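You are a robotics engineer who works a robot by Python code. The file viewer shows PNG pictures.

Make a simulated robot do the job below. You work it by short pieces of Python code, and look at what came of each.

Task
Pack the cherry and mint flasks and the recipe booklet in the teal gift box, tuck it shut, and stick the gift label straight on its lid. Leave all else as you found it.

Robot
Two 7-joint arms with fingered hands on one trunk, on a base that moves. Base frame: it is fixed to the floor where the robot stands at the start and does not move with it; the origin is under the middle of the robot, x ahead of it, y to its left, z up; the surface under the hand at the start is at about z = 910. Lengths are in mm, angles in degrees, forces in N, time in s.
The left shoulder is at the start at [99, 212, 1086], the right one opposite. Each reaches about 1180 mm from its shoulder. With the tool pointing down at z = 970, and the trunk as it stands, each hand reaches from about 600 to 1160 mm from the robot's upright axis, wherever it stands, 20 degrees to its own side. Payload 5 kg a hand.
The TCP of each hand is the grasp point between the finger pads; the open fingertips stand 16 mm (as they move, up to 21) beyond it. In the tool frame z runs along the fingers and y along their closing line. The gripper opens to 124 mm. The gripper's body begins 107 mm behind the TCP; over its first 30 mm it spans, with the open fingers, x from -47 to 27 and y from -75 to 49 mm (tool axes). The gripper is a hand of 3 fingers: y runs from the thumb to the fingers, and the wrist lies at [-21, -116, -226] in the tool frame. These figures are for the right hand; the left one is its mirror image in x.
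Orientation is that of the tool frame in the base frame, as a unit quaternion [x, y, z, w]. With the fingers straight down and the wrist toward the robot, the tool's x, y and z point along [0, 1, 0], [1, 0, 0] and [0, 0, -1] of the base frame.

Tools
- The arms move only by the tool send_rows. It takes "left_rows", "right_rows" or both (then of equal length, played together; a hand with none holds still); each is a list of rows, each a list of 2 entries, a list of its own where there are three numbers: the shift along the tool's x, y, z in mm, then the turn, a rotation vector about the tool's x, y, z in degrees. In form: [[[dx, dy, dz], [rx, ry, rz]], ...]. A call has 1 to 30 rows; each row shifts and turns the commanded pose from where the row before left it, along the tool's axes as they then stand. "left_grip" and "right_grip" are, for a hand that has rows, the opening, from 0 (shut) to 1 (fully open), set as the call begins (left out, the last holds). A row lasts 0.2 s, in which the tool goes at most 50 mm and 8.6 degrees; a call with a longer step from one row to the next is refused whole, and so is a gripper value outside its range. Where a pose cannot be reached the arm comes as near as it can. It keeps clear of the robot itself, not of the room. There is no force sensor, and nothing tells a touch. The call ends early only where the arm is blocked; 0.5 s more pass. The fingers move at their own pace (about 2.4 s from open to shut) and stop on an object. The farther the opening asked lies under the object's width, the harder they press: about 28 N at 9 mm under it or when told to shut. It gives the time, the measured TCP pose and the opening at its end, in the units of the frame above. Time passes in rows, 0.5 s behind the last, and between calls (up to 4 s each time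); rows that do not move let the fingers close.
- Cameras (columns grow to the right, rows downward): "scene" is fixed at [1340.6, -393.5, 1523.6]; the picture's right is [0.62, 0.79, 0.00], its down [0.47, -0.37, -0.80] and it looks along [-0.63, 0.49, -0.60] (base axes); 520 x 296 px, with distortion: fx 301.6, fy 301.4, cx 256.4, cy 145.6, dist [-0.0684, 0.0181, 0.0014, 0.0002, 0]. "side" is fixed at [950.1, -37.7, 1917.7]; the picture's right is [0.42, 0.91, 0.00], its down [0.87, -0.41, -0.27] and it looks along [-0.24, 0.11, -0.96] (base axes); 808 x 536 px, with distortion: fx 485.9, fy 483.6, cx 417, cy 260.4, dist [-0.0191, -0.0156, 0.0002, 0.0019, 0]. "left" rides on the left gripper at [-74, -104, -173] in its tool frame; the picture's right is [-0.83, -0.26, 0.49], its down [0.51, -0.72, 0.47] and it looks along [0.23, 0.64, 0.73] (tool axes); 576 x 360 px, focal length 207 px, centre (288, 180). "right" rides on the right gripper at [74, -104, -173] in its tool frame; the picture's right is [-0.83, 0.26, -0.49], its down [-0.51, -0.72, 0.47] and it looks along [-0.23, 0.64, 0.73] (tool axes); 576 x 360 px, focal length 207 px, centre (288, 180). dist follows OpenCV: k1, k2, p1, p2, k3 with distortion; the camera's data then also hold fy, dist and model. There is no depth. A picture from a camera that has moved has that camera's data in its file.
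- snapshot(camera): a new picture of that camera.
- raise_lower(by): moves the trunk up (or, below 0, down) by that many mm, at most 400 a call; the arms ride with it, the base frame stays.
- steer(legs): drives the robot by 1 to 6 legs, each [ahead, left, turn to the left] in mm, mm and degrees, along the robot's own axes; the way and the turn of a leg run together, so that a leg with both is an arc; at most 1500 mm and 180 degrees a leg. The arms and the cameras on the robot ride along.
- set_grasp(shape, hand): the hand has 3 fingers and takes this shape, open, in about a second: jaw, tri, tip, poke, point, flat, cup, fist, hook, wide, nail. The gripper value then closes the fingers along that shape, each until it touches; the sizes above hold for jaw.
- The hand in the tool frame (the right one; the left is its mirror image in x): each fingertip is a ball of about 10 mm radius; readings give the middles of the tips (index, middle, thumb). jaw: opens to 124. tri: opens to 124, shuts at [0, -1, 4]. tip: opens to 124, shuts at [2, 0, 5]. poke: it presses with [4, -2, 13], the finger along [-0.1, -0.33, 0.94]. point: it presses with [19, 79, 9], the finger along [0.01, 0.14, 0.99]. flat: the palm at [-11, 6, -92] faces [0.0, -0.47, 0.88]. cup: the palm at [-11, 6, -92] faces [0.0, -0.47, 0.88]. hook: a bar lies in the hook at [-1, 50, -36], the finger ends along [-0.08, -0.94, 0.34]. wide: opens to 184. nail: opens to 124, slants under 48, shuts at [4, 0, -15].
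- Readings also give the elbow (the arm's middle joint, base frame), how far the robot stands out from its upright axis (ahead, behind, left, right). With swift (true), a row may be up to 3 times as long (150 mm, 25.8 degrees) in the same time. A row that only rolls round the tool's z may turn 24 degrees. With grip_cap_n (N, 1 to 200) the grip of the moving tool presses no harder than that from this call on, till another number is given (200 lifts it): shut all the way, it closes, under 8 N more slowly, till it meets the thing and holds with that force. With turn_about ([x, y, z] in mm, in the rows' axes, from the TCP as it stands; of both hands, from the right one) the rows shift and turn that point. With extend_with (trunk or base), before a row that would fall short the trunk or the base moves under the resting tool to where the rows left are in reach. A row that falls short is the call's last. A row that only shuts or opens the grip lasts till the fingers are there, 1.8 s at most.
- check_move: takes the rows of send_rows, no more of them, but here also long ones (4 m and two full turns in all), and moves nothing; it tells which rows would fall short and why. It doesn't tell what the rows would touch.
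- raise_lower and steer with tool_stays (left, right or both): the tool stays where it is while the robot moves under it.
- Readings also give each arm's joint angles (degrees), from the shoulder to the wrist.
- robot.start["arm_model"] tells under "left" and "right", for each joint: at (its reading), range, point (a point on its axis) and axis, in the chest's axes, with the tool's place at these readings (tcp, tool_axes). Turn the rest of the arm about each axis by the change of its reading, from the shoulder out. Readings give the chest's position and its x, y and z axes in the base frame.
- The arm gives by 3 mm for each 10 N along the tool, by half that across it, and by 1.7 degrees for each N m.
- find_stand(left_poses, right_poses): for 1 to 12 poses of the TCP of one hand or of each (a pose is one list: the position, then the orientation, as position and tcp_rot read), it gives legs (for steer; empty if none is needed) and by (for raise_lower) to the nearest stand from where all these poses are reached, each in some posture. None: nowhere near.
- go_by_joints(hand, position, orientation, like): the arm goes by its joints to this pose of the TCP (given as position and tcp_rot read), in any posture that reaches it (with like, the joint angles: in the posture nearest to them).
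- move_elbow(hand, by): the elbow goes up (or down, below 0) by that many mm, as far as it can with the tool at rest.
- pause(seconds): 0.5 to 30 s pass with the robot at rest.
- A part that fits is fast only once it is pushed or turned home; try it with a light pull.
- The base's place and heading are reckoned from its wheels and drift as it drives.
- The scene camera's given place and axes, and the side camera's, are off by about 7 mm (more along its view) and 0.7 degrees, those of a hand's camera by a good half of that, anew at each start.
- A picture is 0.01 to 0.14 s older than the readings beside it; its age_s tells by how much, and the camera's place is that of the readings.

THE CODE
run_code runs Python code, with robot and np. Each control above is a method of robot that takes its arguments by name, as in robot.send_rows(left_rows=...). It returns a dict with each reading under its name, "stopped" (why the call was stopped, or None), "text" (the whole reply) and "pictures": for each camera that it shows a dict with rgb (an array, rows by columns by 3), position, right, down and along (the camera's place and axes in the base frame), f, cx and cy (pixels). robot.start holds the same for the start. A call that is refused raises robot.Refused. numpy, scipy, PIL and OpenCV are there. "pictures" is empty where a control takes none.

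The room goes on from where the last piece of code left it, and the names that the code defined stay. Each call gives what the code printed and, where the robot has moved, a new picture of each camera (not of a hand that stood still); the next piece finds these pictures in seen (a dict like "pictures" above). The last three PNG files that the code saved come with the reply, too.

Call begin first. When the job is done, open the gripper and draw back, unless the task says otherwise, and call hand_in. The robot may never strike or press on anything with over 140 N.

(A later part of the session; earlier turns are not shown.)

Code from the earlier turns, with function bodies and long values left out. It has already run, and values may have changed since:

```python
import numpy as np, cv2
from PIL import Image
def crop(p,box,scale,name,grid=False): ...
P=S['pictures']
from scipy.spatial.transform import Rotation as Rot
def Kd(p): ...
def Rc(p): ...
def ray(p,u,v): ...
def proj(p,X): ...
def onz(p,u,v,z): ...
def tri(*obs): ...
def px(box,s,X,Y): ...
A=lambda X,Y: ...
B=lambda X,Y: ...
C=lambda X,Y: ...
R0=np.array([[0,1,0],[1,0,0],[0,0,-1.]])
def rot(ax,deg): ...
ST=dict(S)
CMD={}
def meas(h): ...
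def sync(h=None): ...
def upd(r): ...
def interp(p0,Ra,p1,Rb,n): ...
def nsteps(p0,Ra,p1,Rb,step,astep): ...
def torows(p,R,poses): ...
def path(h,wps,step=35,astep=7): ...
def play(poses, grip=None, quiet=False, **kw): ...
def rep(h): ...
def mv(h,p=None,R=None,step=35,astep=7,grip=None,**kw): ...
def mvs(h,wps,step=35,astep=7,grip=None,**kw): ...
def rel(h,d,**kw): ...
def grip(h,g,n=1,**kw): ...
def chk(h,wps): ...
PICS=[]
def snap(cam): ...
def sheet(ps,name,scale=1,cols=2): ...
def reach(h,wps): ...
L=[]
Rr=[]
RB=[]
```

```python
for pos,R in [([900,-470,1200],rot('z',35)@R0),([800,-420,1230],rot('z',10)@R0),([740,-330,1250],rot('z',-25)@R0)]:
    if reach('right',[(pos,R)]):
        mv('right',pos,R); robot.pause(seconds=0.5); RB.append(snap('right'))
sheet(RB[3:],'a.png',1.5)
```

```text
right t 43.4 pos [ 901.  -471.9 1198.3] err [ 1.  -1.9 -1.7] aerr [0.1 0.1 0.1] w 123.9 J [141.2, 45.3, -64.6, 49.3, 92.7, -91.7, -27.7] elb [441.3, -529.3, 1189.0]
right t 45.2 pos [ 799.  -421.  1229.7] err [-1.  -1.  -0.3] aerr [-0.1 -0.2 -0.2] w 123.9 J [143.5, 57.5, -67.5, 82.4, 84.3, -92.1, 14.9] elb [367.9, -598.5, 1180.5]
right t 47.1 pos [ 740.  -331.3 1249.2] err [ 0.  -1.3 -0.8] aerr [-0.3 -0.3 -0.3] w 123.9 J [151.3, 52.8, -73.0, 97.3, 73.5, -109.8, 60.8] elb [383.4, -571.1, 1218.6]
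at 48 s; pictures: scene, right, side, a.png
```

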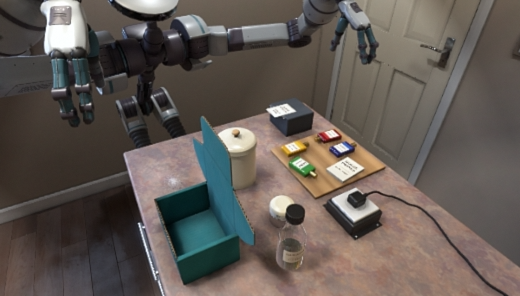

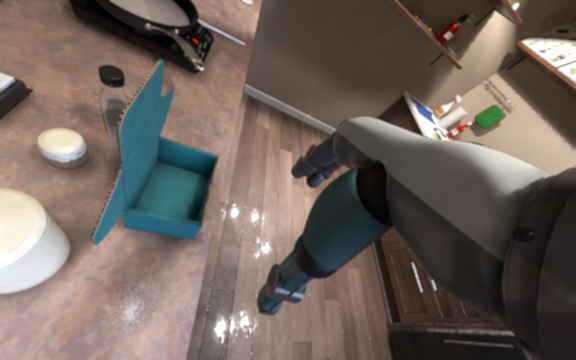

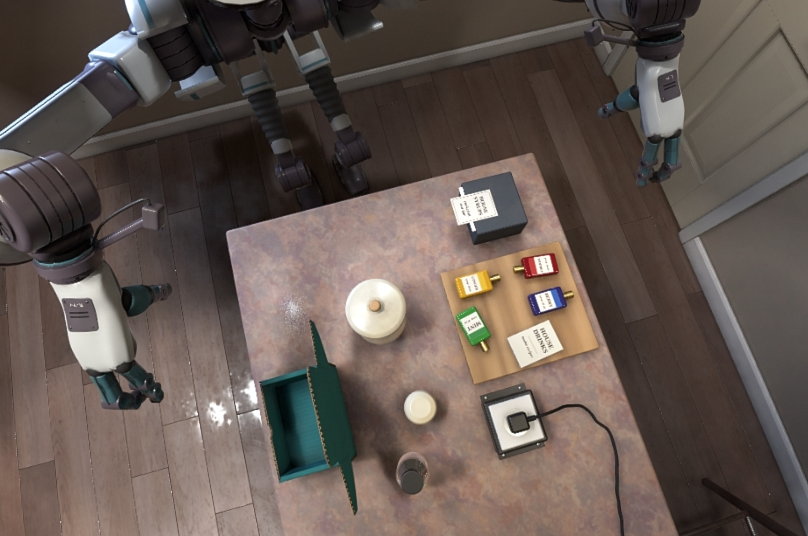

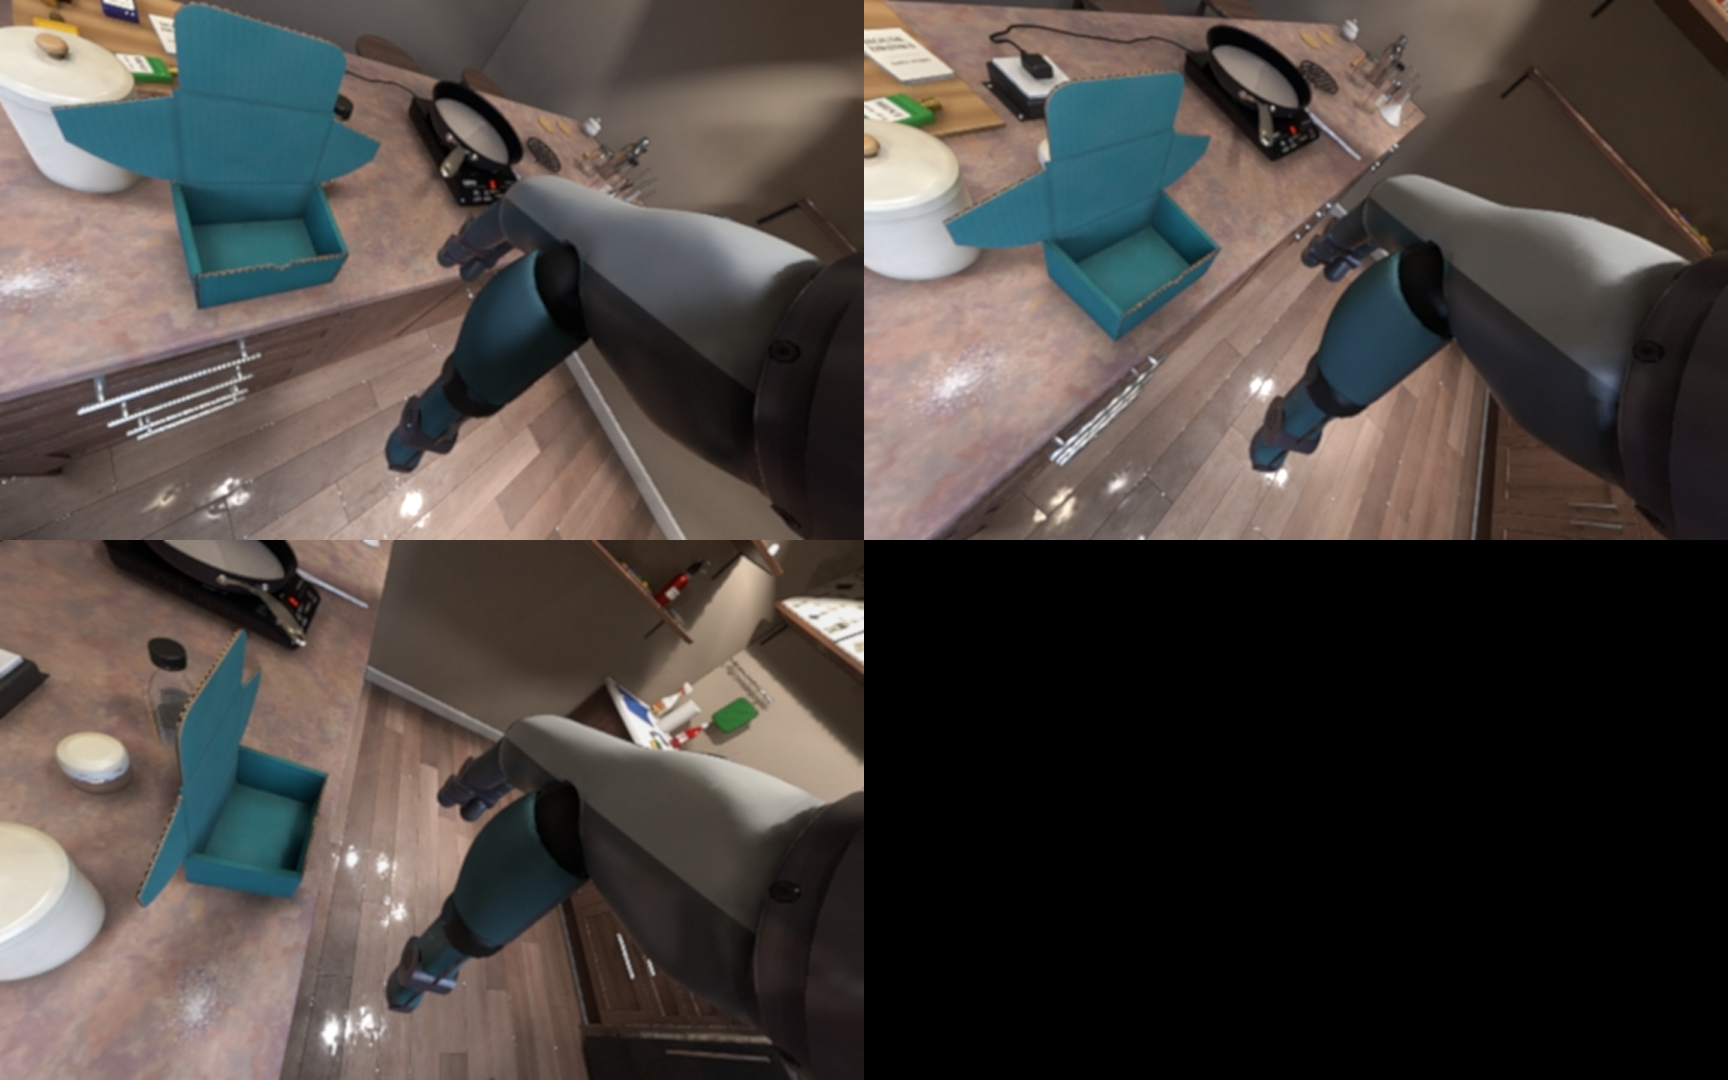

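```python
from scipy.optimize import least_squares
CORR={k:np.zeros(6) for k in ['scene','side','left','right']}
def cor(p,c=None):
    c=CORR[p['cam']] if c is None else c
    q=dict(p); R=Rc(p); 
    U,_,Vt=np.linalg.svd(R); R=U@Vt
    q['position']=np.array(p['position'],float)+R.T@c[:3]
    R2=Rot.from_rotvec(np.radians(c[3:])).as_matrix().T@R
    q['right'],q['down'],q['along']=R2
    return q
def fproj(p,X):
    X=np.atleast_2d(X); c=(X-p['position'])@Rc(p).T
    x=c[:,0]/c[:,2]; y=c[:,1]/c[:,2]
    if 'dist' in p:
        k1,k2,p1,p2,k3=p['dist']; r2=x*x+y*y; f=1+k1*r2+k2*r2*r2
        x,y=x*f+2*p1*x*y+p2*(r2+2*x*x),y*f+p1*(r2+2*y*y)+2*p2*x*y
    uv=np.c_[p['f']*x+p['cx'],p.get('fy',p['f'])*y+p['cy']]
    uv[c[:,2]<=0]=-1e4
    return uv
def warp(p,c,hx,hy=None,res=1.,ex=(1,0,0),ey=(0,-1,0)):
    hy=hy or hx
    a=np.arange(-hx,hx+1e-6,res); b=np.arange(-hy,hy+1e-6,res); Aa,Bb=np.meshgrid(a,b)
    X=np.array(c,float)+Aa.reshape(-1,1)*np.array(ex)+Bb.reshape(-1,1)*np.array(ey)
    uv=fproj(p,X).reshape(len(b),len(a),2).astype(np.float32)
    H,W=p['rgb'].shape[:2]
    ok=(uv[...,0]>=0)&(uv[...,0]<W-1)&(uv[...,1]>=0)&(uv[...,1]<H-1)
    return cv2.remap(p['rgb'],uv[...,0],uv[...,1],cv2.INTER_CUBIC),ok
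hm={}
hm['left']=np.zeros((360,576),np.uint8); cv2.fillPoly(hm['left'],[np.array([[0,145],[200,102],[235,108],[288,160],[280,185],[275,235],[322,280],[318,315],[270,300],[185,228],[100,310],[0,360]])],1)
hm['right']=np.zeros((360,576),np.uint8); cv2.fillPoly(hm['right'],[np.array([[576,160],[380,112],[340,112],[286,165],[300,195],[295,235],[250,290],[258,320],[310,305],[395,235],[470,320],[520,360],[576,360]])],1)
side2=snap('side'); scene2=snap('scene')
CAL=[p for p in PICS if p['cam'] in('left','right')]+[side2,scene2]
feats=[]
for X in [(667,230,991),(965,226,928)]: feats.append((np.array(X,float),36))
for X in [(629.8,193.8,990.2),(688.3,183.6,989.4),(704.8,266.7,991.2),(645.9,276.8,992.6),(931.5,180.1,928.6),(995.5,177.4,927.7),(999.4,273.8,926.1),(934.8,273.7,929.7),(750.4,117.1,917),(984.5,79.6,916),(1028.1,346.6,915)]: feats.append((np.array(X,float),14))
for XY in [(455,416),(463,565),(168,498),(165,652)]:
    b=B(*XY); X=onz(b[0],b[1]-4.2,b[2]-1.5,938); feats.append((X,22))
for x in range(640,1250,55):
    for y in range(-290,340,55): feats.append((np.array([x,y,911.]),28))
def prep(im):
    g=im.astype(np.float32); g=np.log(g+10)
    g=cv2.GaussianBlur(g,(0,0),1.5)-cv2.GaussianBlur(g,(0,0),10)
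    return g
def match(srch,thr):
    obs=[]
    cp=[cor(p) for p in CAL]
    for j,(X,h) in enumerate(feats):
        W=[]
        for i,p in enumerate(cp):
            im,ok=warp(p,X,h+srch)
            if not ok[srch:-srch,srch:-srch].all(): continue
            cs=fproj(p,X+np.array([[0,0,0],[h,h,0],[h,-h,0],[-h,h,0],[-h,-h,0]]))
            if p['cam'] in hm and hm[p['cam']][np.clip(cs[:,1].astype(int),0,359),np.clip(cs[:,0].astype(int),0,575)].any(): continue
            sc=np.linalg.svd(np.array([cs[1]-cs[3],cs[1]-cs[2]])/(2*h))[1][-1]
            if sc<0.25: continue
            W.append((sc,i,prep(im)))
        if len(W)<3: continue
        W.sort(key=lambda t:-t[0]); best=[]
        for ref in W[:4]:
            T=ref[2][srch:-srch,srch:-srch]; o=[]
            for sc,i,g in W:
                m=cv2.matchTemplate(g,T,cv2.TM_CCOEFF_NORMED); _,mx,_,(a,b)=cv2.minMaxLoc(m)
                if mx<thr or a in(0,2*srch) or b in(0,2*srch): continue
                Hs=np.array([[m[b,a+1]+m[b,a-1]-2*mx,(m[b+1,a+1]+m[b-1,a-1]-m[b+1,a-1]-m[b-1,a+1])/4],[0,m[b+1,a]+m[b-1,a]-2*mx]]);Hs[1,0]=Hs[0,1]
                ev=np.linalg.eigvalsh(-Hs)
                if ev[0]<0.2*ev[1]: continue
                d=-np.linalg.solve(Hs,[(m[b,a+1]-m[b,a-1])/2,(m[b+1,a]-m[b-1,a])/2])
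                uv=fproj(cp[i],X+np.array([a+d[0]-srch,-(b+d[1]-srch),0]))[0]
                o.append((j,i,uv))
            if len(o)>len(best): best=o
        if len(best)>=3: obs+=best
    return obs
cams=['scene','side','left','right']
def BA(obs):
    js=sorted({o[0] for o in obs}); ji={j:k for k,j in enumerate(js)}
    by={}
    for j,i,uv in obs: by.setdefault(i,[]).append((ji[j],uv))
    by={i:(np.array([a for a,_ in v]),np.array([b for _,b in v])) for i,v in by.items()}
    sig=np.array([5,5,7,.5,.5,.5]*2+[3,3,3,.3,.3,.3]*2)
    def res(x):
        X=x[24:].reshape(-1,3); out=[]
        for i,(idx,uv) in by.items():
            k=cams.index(CAL[i]['cam']); out.append((fproj(cor(CAL[i],x[6*k:6*k+6]),X[idx])-uv).ravel())
        out.append(0.4*x[:24]/sig)
        return np.concatenate(out)
    x0=np.r_[np.concatenate([CORR[c] for c in cams]),np.array([feats[j][0] for j in js]).ravel()]
    s=least_squares(res,x0,loss='soft_l1',f_scale=0.5,max_nfev=30)
    for k,c in enumerate(cams): CORR[c]=s.x[6*k:6*k+6]
    X=s.x[24:].reshape(-1,3)
    print(len(obs),len(js),'med res',np.median(np.abs(s.fun)),'p90',np.percentile(np.abs(s.fun),90)); 
    for c in cams: print(c,np.round(CORR[c],2).tolist(),sum(CAL[o[1]]['cam']==c for o in obs))
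    for j in js:
        if j<17: feats[j]=(X[ji[j]],feats[j][1])
    tz=np.array([X[ji[j]] for j in js if j>=17]); print('table z',np.percentile(tz[:,2],[10,25,50,75,90]))
    return tz
import time;t=time.time()
tz=BA(match(16,0.7)); print(time.time()-t)
tz=BA(match(7,0.72))
for f in feats[:17]: print(f[0])
```

```text
577 97 med res 0.22583261593536008 p90 0.6912421357486039
scene [0.91, -0.34, 4.42, 0.19, -0.74, -0.49] 9
side [0.21, 0.12, 0.4, -0.1, 0.32, -0.33] 52
left [5.31, 4.52, -2.1, -0.6, -0.0, -0.18] 263
right [-2.81, 2.24, -3.44, 0.01, 0.91, 0.32] 253
table z [907.5 908.1 910.2 926.9 936.6]
40.03145122528076
523 92 med res 0.19608637872663337 p90 0.5744889299291345
scene [-0.19, -0.26, 12.65, 0.01, -0.49, -0.78] 12
side [0.95, 2.15, -2.15, 0.05, 0.29, -0.35] 55
left [4.36, 3.58, -3.12, -0.6, 0.0, -0.18] 245
right [-1.6, 1.01, -4.94, 0.0, 0.88, 0.31] 211
table z [909.7 910.2 911.8 923.4 934.7]
[663.6 235.9 986.5]
[952.9 226.8 932.3]
[629.  195.9 985.8]
[681.6 182.  986.6]
[701.2 272.9 987.6]
[641.5 283.1 986.9]
[924.  174.  930.8]
[984.6 178.9 931.5]
[988.3 264.  932.8]
[919.4 272.3 940.2]
[748.7 116.6 919.8]
[971.7  84.4 922.4]
[1028.1  346.6  915. ]
[803.7 305.8 938.6]
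[876.5 271.2 938.3]
[781.  154.2 939.6]
[860.  110.8 940. ]
at 48 s; pictures: none, as the robot has not moved
```

```python
feats[9]=(np.array([921,268,932.]),14); feats[12]=(np.array([1015,345,920.]),14)
obs=match(6,0.62); tz=BA(obs)
for f in feats[:17]: print(f[0])
print(tz[np.abs(tz[:,2]-911)<5])
ims=[]
for p in [side2,scene2,L[0],L[2],Rr[2],Rr[1]]:
    ims.append(warp(cor(p),(880,215,935),150,150,0.6)[0])
Image.fromarray(np.vstack([np.hstack(ims[:3]),np.hstack(ims[3:])])).save('a.png')
```

```text
503 91 med res 0.19439447771200946 p90 0.5789340640287464
scene [-2.42, -1.36, 12.22, -0.09, -0.4, -0.86] 12
side [1.96, 2.48, -2.12, 0.06, 0.24, -0.36] 54
left [4.85, 3.62, -3.09, -0.59, -0.05, -0.17] 241
right [-1.59, 1.01, -4.99, -0.0, 0.88, 0.31] 196
table z [909.6 910.1 911.5 920.5 934.2]
[664.  235.6 986.5]
[952.6 227.1 932.3]
[629.3 195.4 985.8]
[682.2 182.4 986.4]
[701.3 272.6 987.5]
[641.7 283.  986.9]
[923.8 174.1 930.7]
[985.9 178.3 931.4]
[988.  264.1 932.9]
[919.5 264.1 938.4]
[748.8 116.7 919.7]
[971.6  84.2 922.2]
[1015.  345.  920.]
[805.  306.  937.9]
[876.4 271.2 938.4]
[781.1 154.  939.5]
[860.7 109.9 940. ]
[[ 640.5 -125.3  908.7]
 [ 640.5  -70.   908.6]
 [ 640.7  -14.5  909.1]
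 [ 640.8   40.7  909.7]
 [ 639.5   95.   910.6]
 [ 640.1  150.8  911. ]
 [ 694.5 -234.7  909.7]
 [ 695.5 -180.2  909.8]
 [ 694.9 -125.   909.3]
 [ 695.8  -69.7  909. ]
 [ 695.7  -14.6  909.5]
 [ 695.6   40.5  910.3]
 [ 694.9   96.   910.1]
 [ 694.8  150.2  912.2]
 [ 749.5 -288.9  908. ]
 [ 750.2 -235.2  910.4]
 [ 750.5 -180.   910. ]
 [ 750.8 -124.7  909.5]
 [ 750.4  -70.1  911.6]
 [ 749.9  -11.2  914.4]
 [ 750.    40.   911.5]
 [ 802.7 -291.   916. ]
 [ 804.9 -125.5  910.7]
 [ 804.6   42.3  913.1]
 [ 860.4  -14.4  910.4]
 [ 860.4   39.9  910.5]
 [ 915.9 -125.7  910.2]
 [ 915.7  -70.3  911.1]
 [ 915.8  -14.6  911.8]
 [ 915.8   39.7  910.6]
 [ 970.9   39.9  911.1]
 [1025.8  -14.6  911.9]
 [1025.7   40.   910. ]
 [1024.8   94.7  913.5]
 [1024.9  149.3  913.3]
 [1081.3  -15.5  910.4]
 [1077.6  205.1  912.2]
 [1078.9  260.1  911.8]
 [1079.5  314.8  912. ]
 [1134.7  -70.   910.5]
 [1135.   -15.2  909.9]
 [1134.8   40.4  912.2]
 [1132.   260.4  914.6]
 [1134.8  314.7  911.4]
 [1190.2  -14.7  910.1]
 [1190.3   40.2  910. ]
 [1190.1   95.2  909.9]
 [1189.9  204.9  910.6]
 [1247.    39.6  910.1]
 [1245.4   95.2  910. ]
 [1245.2  150.3  909.8]
 [1245.2  205.4  909.8]]
at 48 s; pictures: a.png
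```

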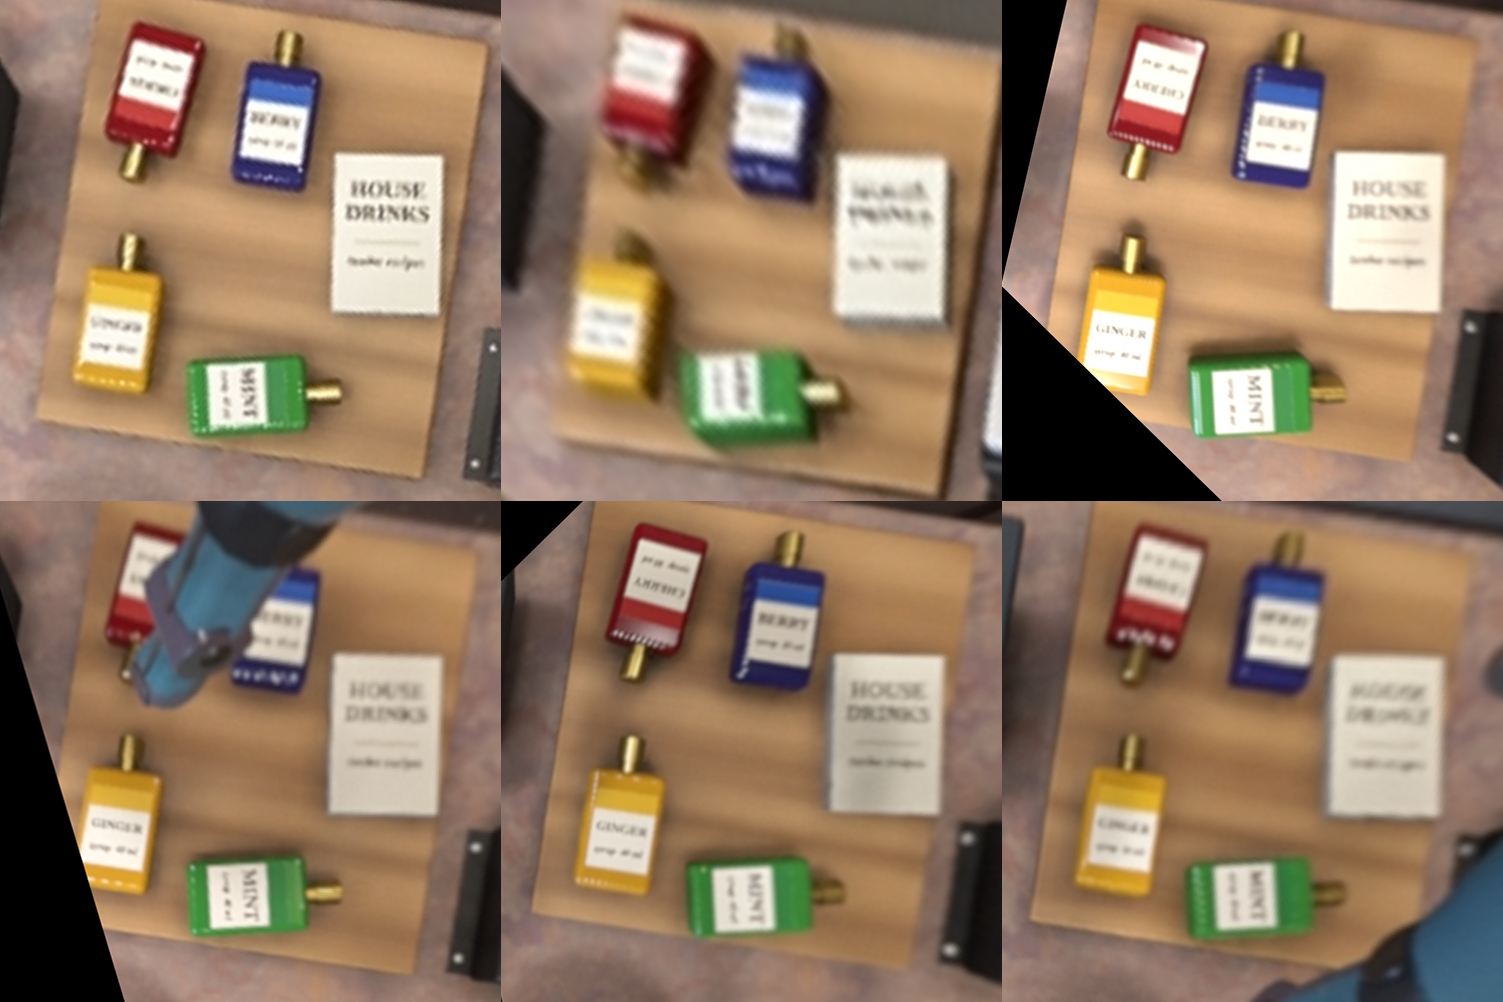

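```python
for i,p in enumerate([RB[1],RB[3],RB[4]]):
    pass
crop(RB[1],(60,0,320,220),5,'a.png',20)
crop(RB[3],(20,0,270,220),5,'b.png',20)
crop(RB[4],(40,30,260,240),5,'c.png',20)
```

```text
at 48 s; pictures: a.png, b.png, c.png
```

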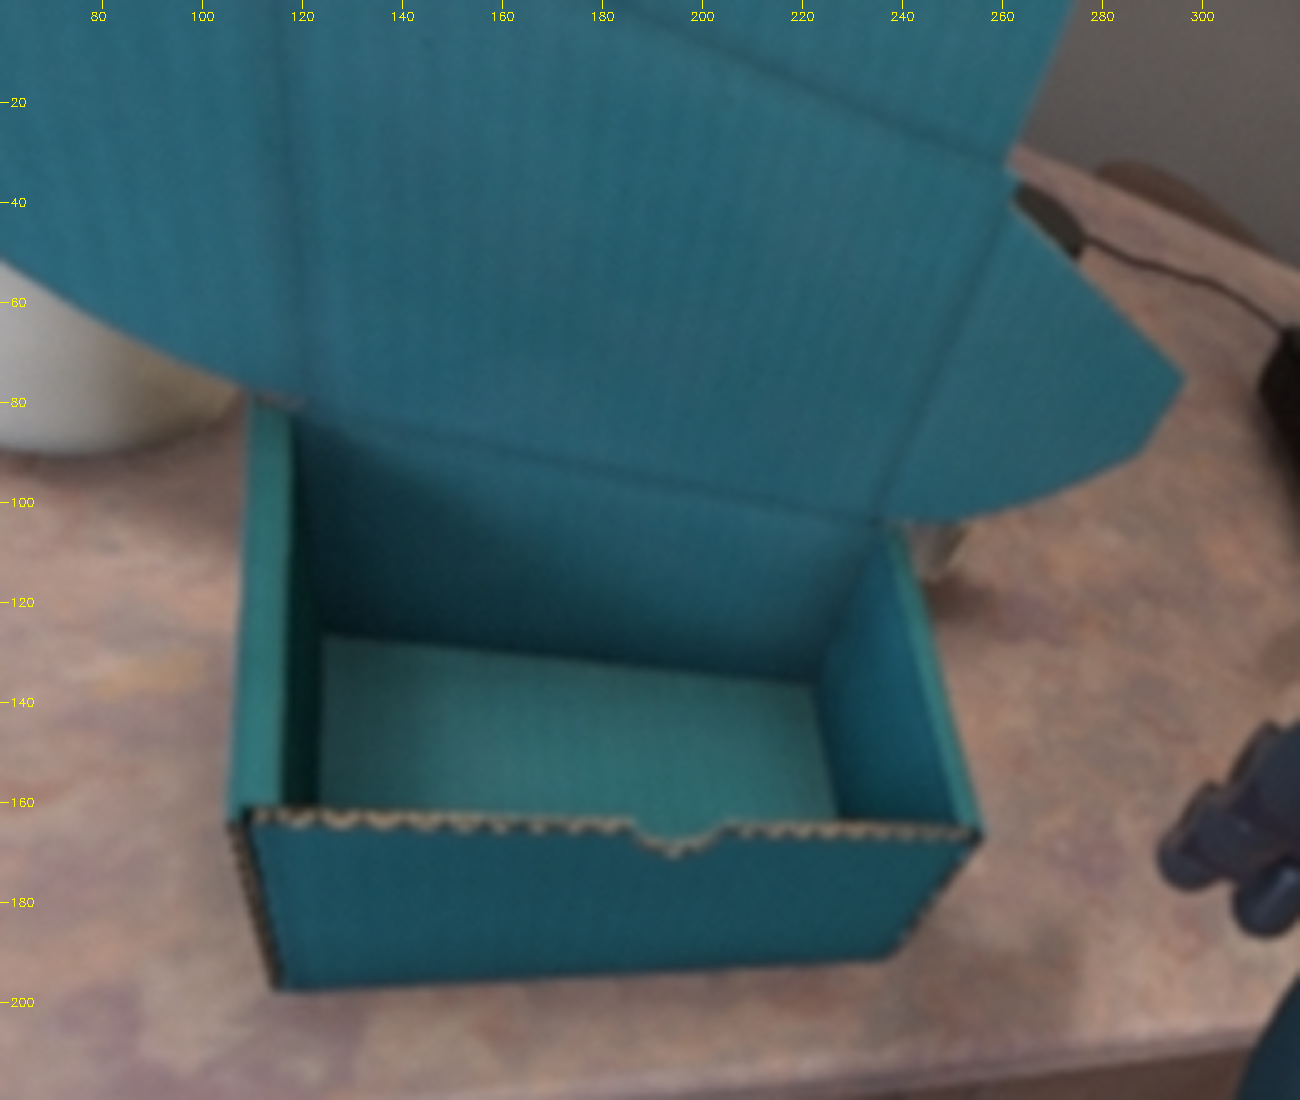

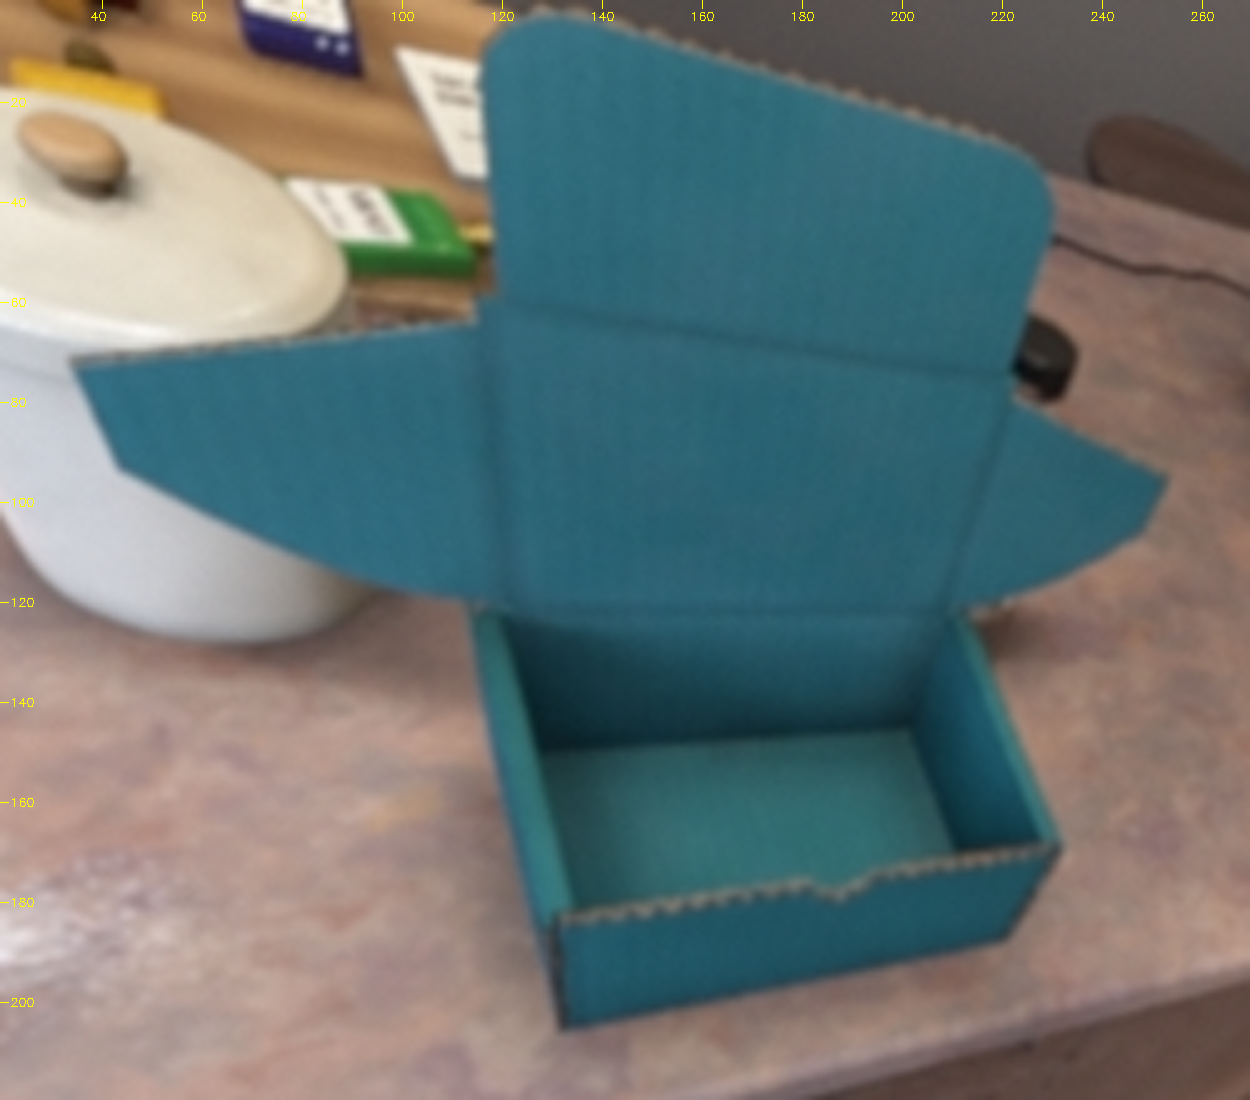

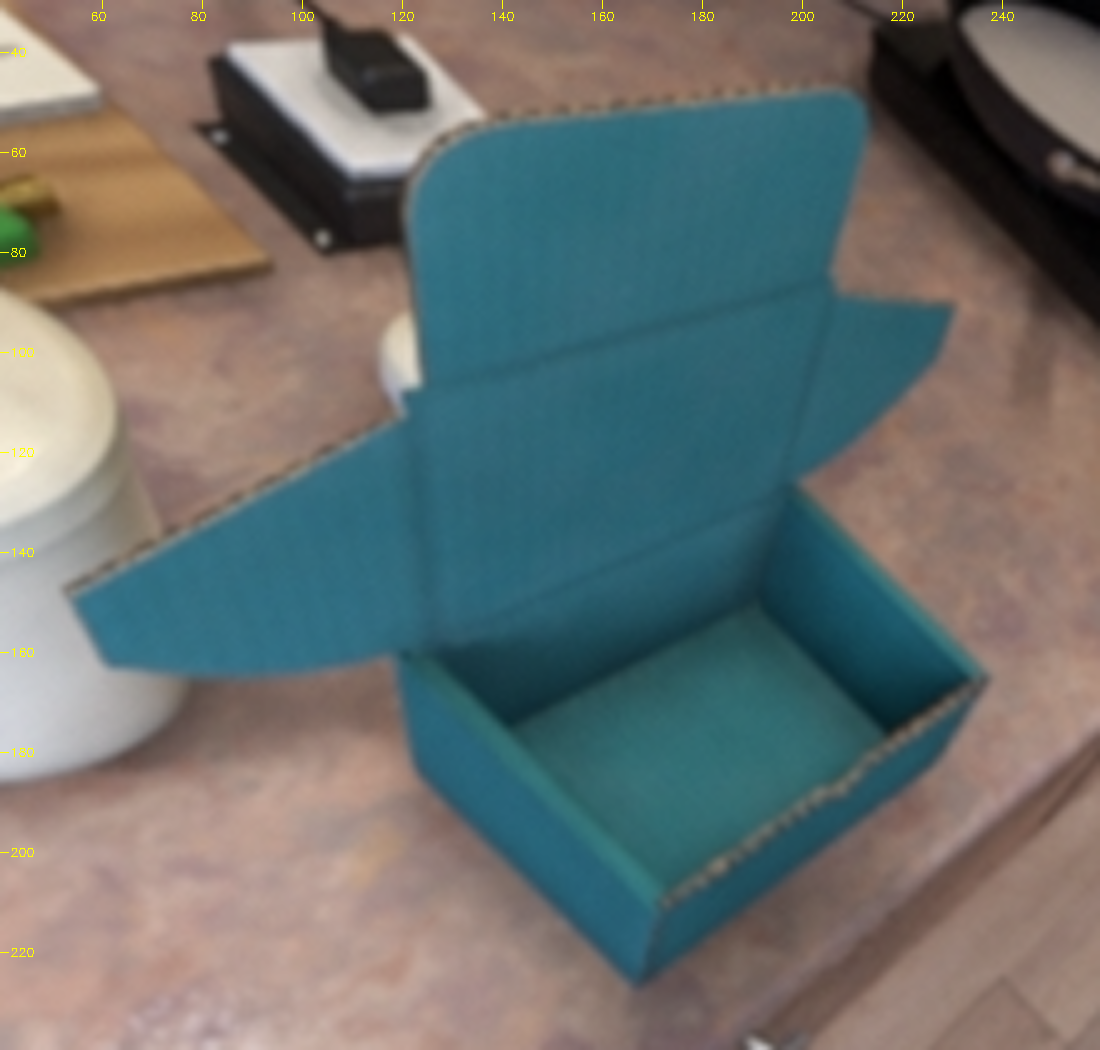

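```python
def V(p,box,s): return lambda X,Y:(cor(p),)+px(box,s,X,Y)
a=V(RB[1],(60,0),5); b=V(RB[3],(20,0),5); c=V(RB[4],(40,30),5); s_=V(P['side'],(240,300),4); sc=V(P['scene'],(130,80),4)
pts=dict(FLtop=(a(230,826),b(553,918),c(655,908),s_(79,329)),FRtop=(a(983,836),b(1062,849),c(989,680),s_(158,729)),
 FLbot=(a(275,993),b(561,1031),c(637,988)),FRbot=(a(890,958),b(1008,939),c(935,765)),
 BLtop=(a(247,405),b(469,609),c(396,657)),BRtop=(a(903,527),b(968,615),c(799,484)),
 floorBR=(a(817,684),b(910,729),c(755,603)),
 lidTL=(b(476,297),c(404,391)),lidTR=(a(1012,172),b(1014,378),c(836,280)),
 dL1=(b(72,361),c(66,592),s_(281,82)),dL2=(b(119,467),c(107,664)),dR1=(a(1187,378),b(1168,477),c(953,305),s_(461,857)),dR2=(a(1142,453),b(1144,531),c(938,358)),
 dL0=(b(478,322),c(405,413)),dR0=(a(1012,203),b(1013,399),c(834,295)),
 hingeL=(a(302,412),b(507,613),c(432,648)),hingeR=(a(880,521),b(950,613),c(786,493)),notch=(a(675,851),b(836,893),c(833,795),s_(127,522)))
PT={}
for n,o in pts.items():
    X,e=tri(*o); PT[n]=X; print(n,X,np.abs(e).max())
ex=PT['FRtop']-PT['FLtop']+PT['BRtop']-PT['BLtop']; yaw=np.degrees(np.arctan2(ex[1],ex[0])); print(yaw)
Rb=rot('z',yaw); O=(PT['BLtop']+PT['BRtop'])/2; O[2]=910
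for n,X in PT.items(): print(n,Rb.T@(X-O))
print(O)
print('scene check',[ (proj(cor(P['scene']),PT[n])[0]-sc(*xy)[1:]) for n,xy in dict(FLtop=(97,479),FRtop=(188,724),FRbot=(217,819),dL1=(252,232),dR1=(497,605),dR2=(497,658)).items()])
```

```text
FLtop [ 814.6 -285.8 1003.4] 1.6
FRtop [ 989.7 -313.8 1002.5] 0.6
FLbot [ 814.3 -285.9  912.7] 0.2
FRbot [ 991.3 -312.6  911.7] 0.3
BLtop [ 833.1 -159.6 1003. ] 0.6
BRtop [1009.1 -188.4 1005.3] 0.8
floorBR [1002.4 -186.5  914.1] 0.8
lidTL [ 845.4 -162.  1129.3] 0.1
lidTR [ 994.9 -187.5 1131.1] 0.5
dL1 [ 765.5 -148.1 1091.5] 0.6
dL2 [ 765.1 -149.9 1060. ] 0.1
dR1 [1079.  -196.6 1091.2] 1.0
dR2 [1078.7 -199.  1060.8] 0.5
dL0 [ 845.1 -162.  1121.2] 0.2
dR0 [ 997.7 -187.3 1122.7] 0.9
hingeL [ 843.  -164.4 1005.8] 0.5
hingeR [ 998.8 -189.2 1008. ] 0.7
notch [ 902.1 -298.7  989.2] 1.7
-9.187976871974403
FLtop [ -87.3 -127.4   93.4]
FRtop [  90.  -127.    92.5]
FLbot [ -87.6 -127.6    2.7]
FRbot [  91.4 -125.6    1.7]
BLtop [-89.2   0.2  93. ]
BRtop [89.2 -0.2 95.3]
floorBR [82.2  0.6  4.1]
lidTL [-76.7  -0.3 219.3]
lidTR [ 75.   -1.5 221.1]
dL1 [-157.7    0.8  181.5]
dL2 [-157.9   -1.1  150. ]
dR1 [159.5   2.9 181.2]
dR2 [159.5   0.5 150.8]
dL0 [-77.   -0.3 211.2]
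dR0 [ 77.7  -0.9 212.7]
hingeL [-78.6  -3.   95.8]
hingeR [79.1 -2.6 98. ]
notch [   1.1 -126.1   79.2]
[ 921.1 -174.   910. ]
scene check [array([ 0.6, -0.2]), array([0.3, 0.6]), array([0.8, 1.3]), array([ 0.7, -0.5]), array([1.1, 2.3]), array([-0.2,  0.2])]
at 48 s; pictures: none, as the robot has not moved
```

```python
def frame(z,y):
    z=np.array(z,float);z/=np.linalg.norm(z); y=np.array(y,float); y=y-z*(y@z); y/=np.linalg.norm(y); return np.c_[np.cross(y,z),y,z]
Rs=rot('z',50)@frame([1,0,0],[0,-1,0])
Rs=rot('x',-12)@rot('y',12)@Rs
pos=[830,-190,1400]
print(reach('right',[([740,-300,1380],CMD['right'][1]),(pos,Rs)]))
mvs('right',[([740,-300,1380],None),(pos,Rs)])
def toolview(p,h,x=0,res=0.5,c=(-30,-90),hy=150,hz=140,plane='yz'):
    q,R=meas(h)
    if plane=='yz': cc=q+R@np.array([x,c[0],c[1]]); e1=R[:,1]
    else: cc=q+R@np.array([c[0],x,c[1]]); e1=R[:,0]
    im=warp(cor(p),cc,hy,hz,res,e1,R[:,2])[0].copy()
    for y in range(-200,200,20):
        X=int((y-c[0]+hy)/res); cv2.line(im,(X,0),(X,im.shape[0]),(255,255,0) if y==0 else (90,90,90),1); cv2.putText(im,str(y),(X-10,12),0,0.35,(255,255,0))
    for z in range(-240,60,20):
        Y=int((z-c[1]+hz)/res); cv2.line(im,(0,Y),(im.shape[1],Y),(255,255,0) if z==0 else (90,90,90),1); cv2.putText(im,str(z),(0,Y),0,0.35,(255,255,0))
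    return im
ims=[]
for g in [1,0.65,0.38,0.0]:
    grip('right',g); robot.pause(seconds=0.5); print(ST['right_fingertips']); ims.append(toolview(snap('side'),'right',res=0.45))
Image.fromarray(np.vstack([np.hstack(ims[:2]),np.hstack(ims[2:])])).save('a.png')
```

```text
True
right t 51.0 pos [ 829.3 -189.8 1399.1] err [-0.7  0.2 -0.9] aerr [-0.  -0.   0.1] w 123.9 J [140.1, 52.2, -59.7, 104.4, 58.5, -70.1, 122.5] elb [406.4, -570.9, 1169.8]
right t 51.4 pos [ 830.2 -190.  1398.2] err [ 0.2  0.  -1.8] aerr [-0.1  0.   0.1] w 123.9 J [140.1, 52.3, -59.7, 104.5, 58.5, -70.1, 122.5] elb [403.2, -569.3, 1171.1]
[[8.8, 70.8, 4.6], [-15.9, 72.3, 4.7], [0.5, -71.8, 2.1]]
right t 53.8 pos [ 829.8 -190.  1398.5] err [-0.2  0.  -1.5] aerr [-0.1  0.   0.1] w 81.7 J [140.1, 52.3, -59.7, 104.5, 58.5, -70.1, 122.4] elb [402.3, -571.6, 1174.9]
[[7.6, 49.9, 5.5], [-15.1, 50.2, 5.0], [0.1, -50.2, 4.2]]
right t 55.8 pos [ 829.8 -190.  1398.5] err [-0.2  0.  -1.5] aerr [-0.1  0.   0.1] w 47.2 J [140.1, 52.3, -59.7, 104.5, 58.5, -70.1, 122.4] elb [402.3, -571.6, 1174.9]
[[8.3, 33.4, 4.9], [-15.0, 33.4, 5.2], [0.4, -34.8, 4.4]]
right t 58.4 pos [ 829.8 -190.  1398.5] err [-0.2  0.  -1.5] aerr [-0.1  0.   0.1] w 0.0 J [140.1, 52.3, -59.7, 104.4, 58.5, -70.1, 122.4] elb [402.3, -571.6, 1174.9]
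[[9.1, 3.6, 5.3], [-14.8, 5.6, 3.8], [-0.1, -7.1, 2.4]]
at 59 s; pictures: scene, right, side, a.png
```

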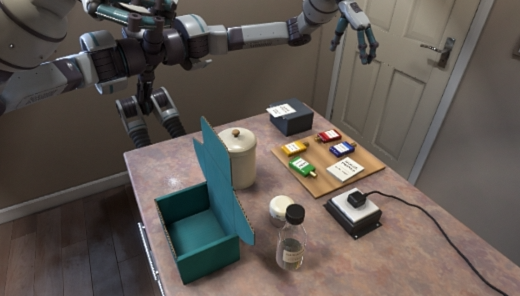

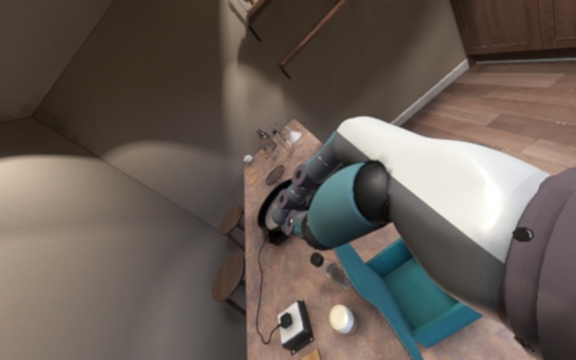

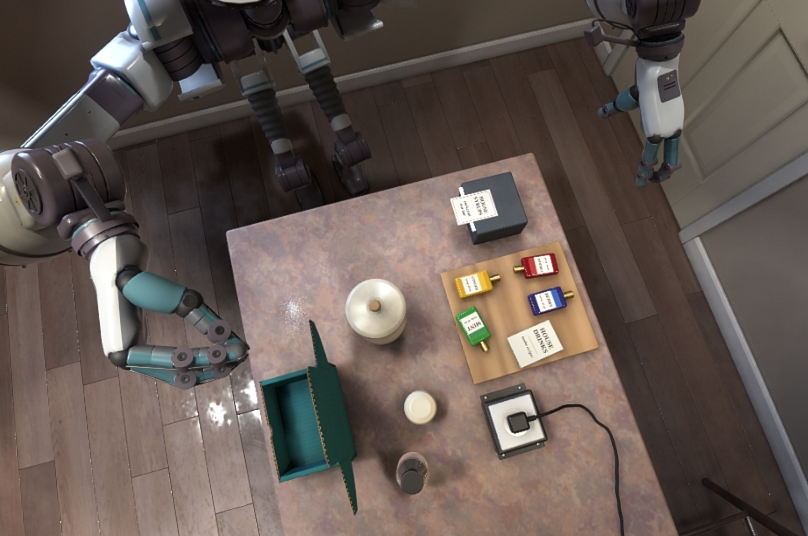

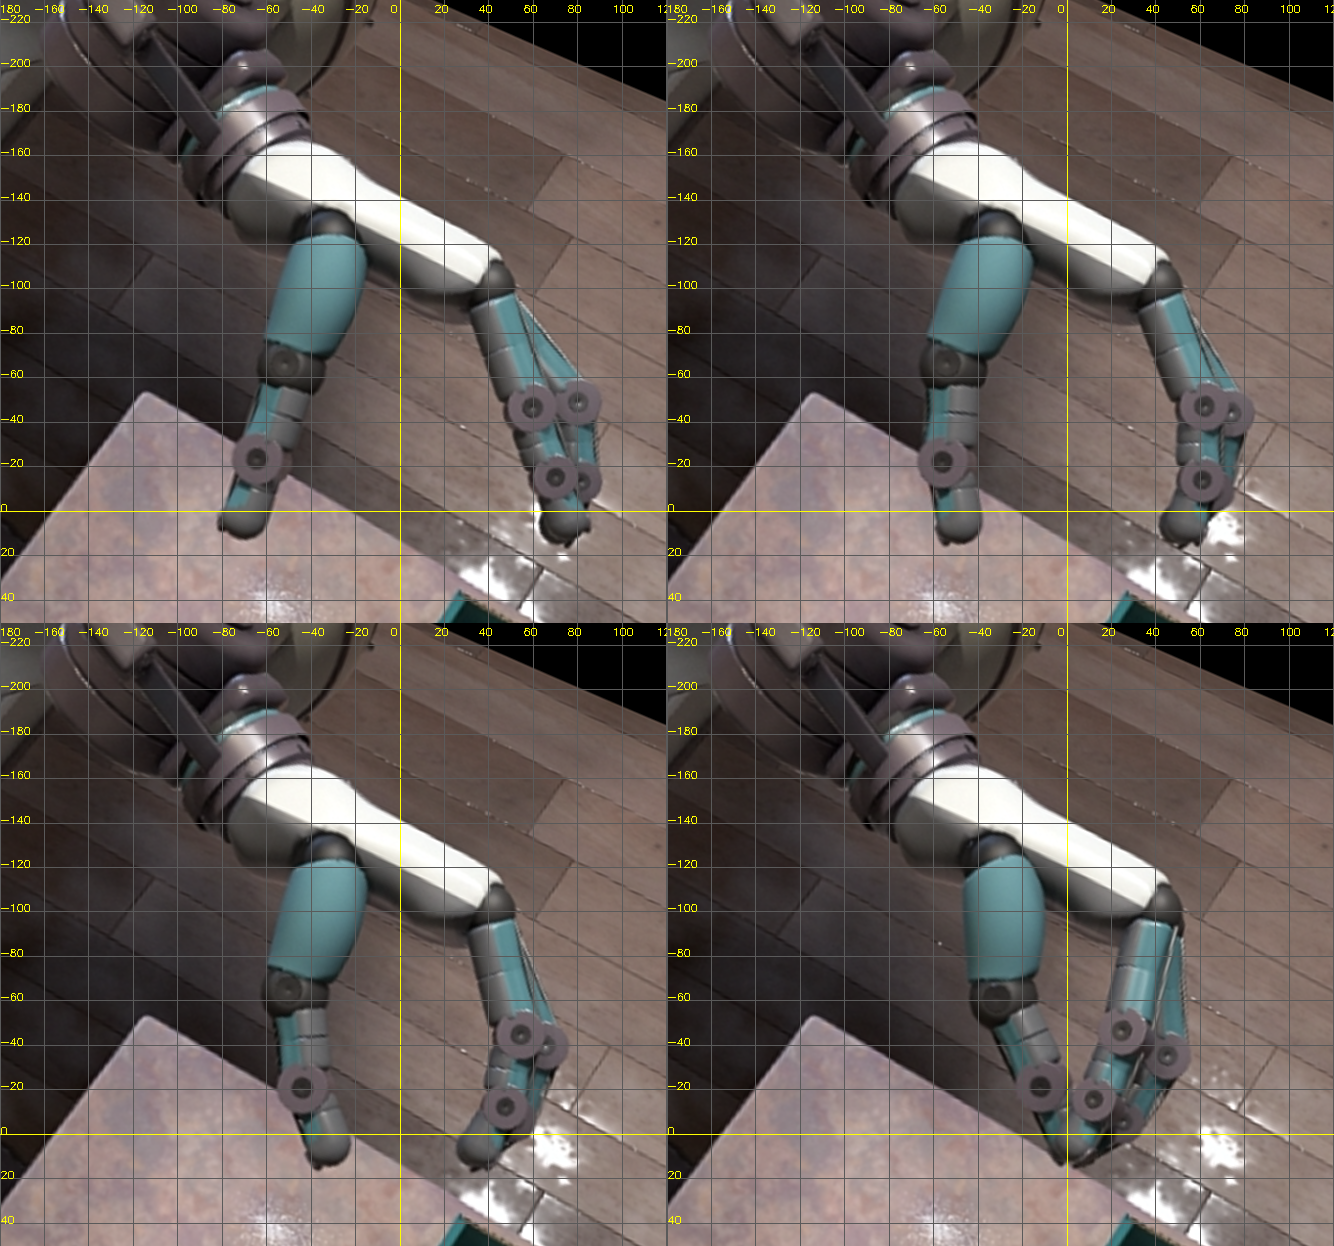

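```python
mv('right',[720,-250,1300],R0,grip=0.65)
for n,uv in dict(wallL1=(690,240),wallL2=(800,500),wallL3=(600,70),back1=(100,150),back2=(560,35)).items(): print(n,onz(cor(side2),*uv,0))
for n,uv in dict(t1=(226,232),t2=(534,153),t3=(283,535),t4=(677,535)).items(): print(n,onz(cor(side2),*uv,910))
def tool(yaw,lean=0,pitch=0): return rot('z',yaw)@rot('x',lean)@rot('y',pitch)@R0
def BX(u,v,z): return O+Rb@np.array([u,v,z],float)
print(np.round(tool(0,5),2).tolist())
for n,pos,R in [('cherry',[823.6,311.6,936],tool(-13.8,5)),('mint-88',[878,128,936],tool(-88,5)),('mint92',[878,128,936],tool(92,5)),('book',[963,225,936],tool(-1)),('box',BX(-5,-55,18),tool(yaw+20,5))]:
    print(n,reach('right',[([720,0,1200],R0),(np.array(pos)+[0,0,200],R),(pos,R)]))
```

```text
right t 62.5 pos [ 721.2 -250.6 1297.9] err [ 1.2 -0.6 -2.1] aerr [-0.  -0.  -0.1] w 80.6 J [153.5, 48.9, -69.8, 95.4, 84.4, -103.1, 44.8] elb [398.3, -551.3, 1248.5]
wallL1 [ 864.  1271.8    0. ]
wallL2 [1900.8 1098.5    0. ]
wallL3 [ -15.8 1353.3    0. ]
back1 [-578.4 -872.7    0. ]
back2 [-264.2 1279.7    0. ]
t1 [ 466.3 -269.8  910. ]
t2 [577.  438.1 910. ]
t3 [1083.9 -368.   910. ]
t4 [1396.3  306.2  910. ]
[[0.0, 1.0, 0.0], [1.0, 0.0, 0.09], [0.09, 0.0, -1.0]]
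cherry True
mint-88 True
mint92 True
book True
box True
at 62 s; pictures: scene, right, side
```

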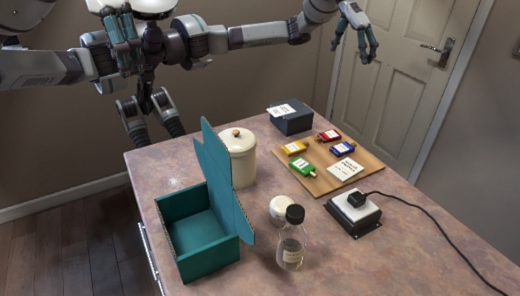

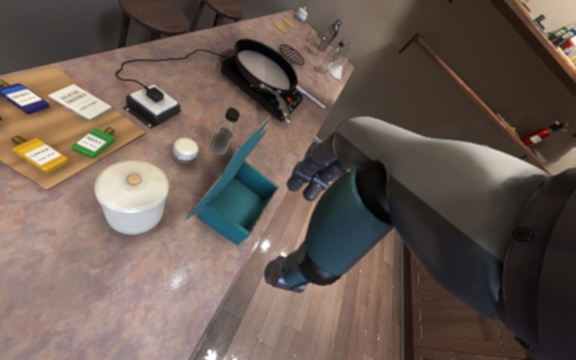

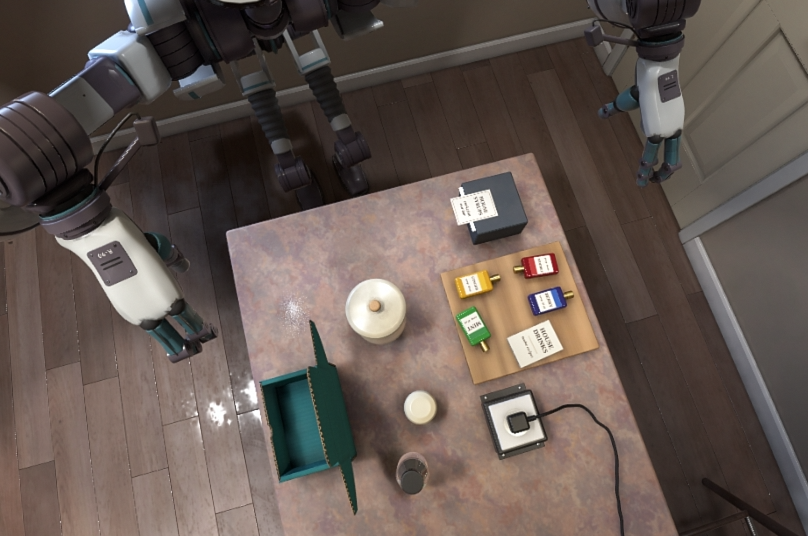

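```python
Rs2=rot('x',-19)@rot('y',15)@rot('z',50)@frame([1,0,0],[0,-1,0])
mvs('right',[([740,-280,1380],None),([850,-150,1420],Rs2)])
ims=[]
for sh,g in [('jaw',0.45),('tip',0.45),('tip',0.0),('nail',0.55),('nail',0.1),('poke',None),('point',None),('flat',None),('wide',None)]:
    if ST['right_shape']!=sh: upd(robot.set_grasp(shape=sh,hand='right'))
    if g is not None: grip('right',g,quiet=True)
    upd(robot.pause(seconds=0.6)); print(sh,g,ST['right_grip_width'],ST['right_fingertips'])
    im=toolview(snap('side'),'right',res=0.5,c=(10,-70),hy=135,hz=105); cv2.putText(im,f'{sh} {g}',(200,40),0,0.7,(0,255,0),2); ims.append(im)
Image.fromarray(np.vstack([np.hstack(ims[i:i+3]) for i in (0,3,6)])).save('a.png')
```

```text
right t 65.7 pos [ 851.6 -150.8 1419.1] err [ 1.6 -0.8 -0.9] aerr [ 0.   0.1 -0.1] w 80.6 J [145.3, 44.7, -62.6, 97.4, 58.8, -76.3, 116.8] elb [436.3, -527.3, 1211.1]
jaw 0.45 55.8 [[8.0, 37.6, 4.9], [-15.1, 38.0, 5.2], [-0.3, -39.1, 4.2]]
tip 0.45 55.0 [[-0.9, 36.7, 5.4], [-13.6, -3.7, -56.8], [-0.1, -37.3, 2.8]]
tip 0.0 0.2 [[3.7, 5.3, 4.0], [-12.3, -5.0, -69.1], [-2.0, -8.0, 3.3]]
nail 0.55 69.4 [[0.2, 44.5, 1.4], [-13.1, -4.3, -56.6], [-2.7, -44.7, 2.0]]
nail 0.1 12.9 [[5.9, 15.9, -14.2], [-12.7, -4.4, -55.9], [2.9, -18.3, -16.6]]
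poke None 0.0 [[3.9, 0.8, 3.8], [-13.0, -3.9, -55.8], [9.1, -4.8, -47.9]]
point None 119.1 [[19.4, 78.1, -0.1], [-14.1, -9.0, -69.9], [23.6, 36.7, -33.0]]
flat None 0.0 [[16.2, 117.7, -30.0], [-14.4, 131.3, -24.1], [51.8, 69.3, -57.8]]
wide None 183.1 [[8.9, 101.4, -19.2], [-15.4, 102.1, -17.8], [0.4, -102.8, -19.4]]
at 89 s; pictures: scene, right, side, a.png
```

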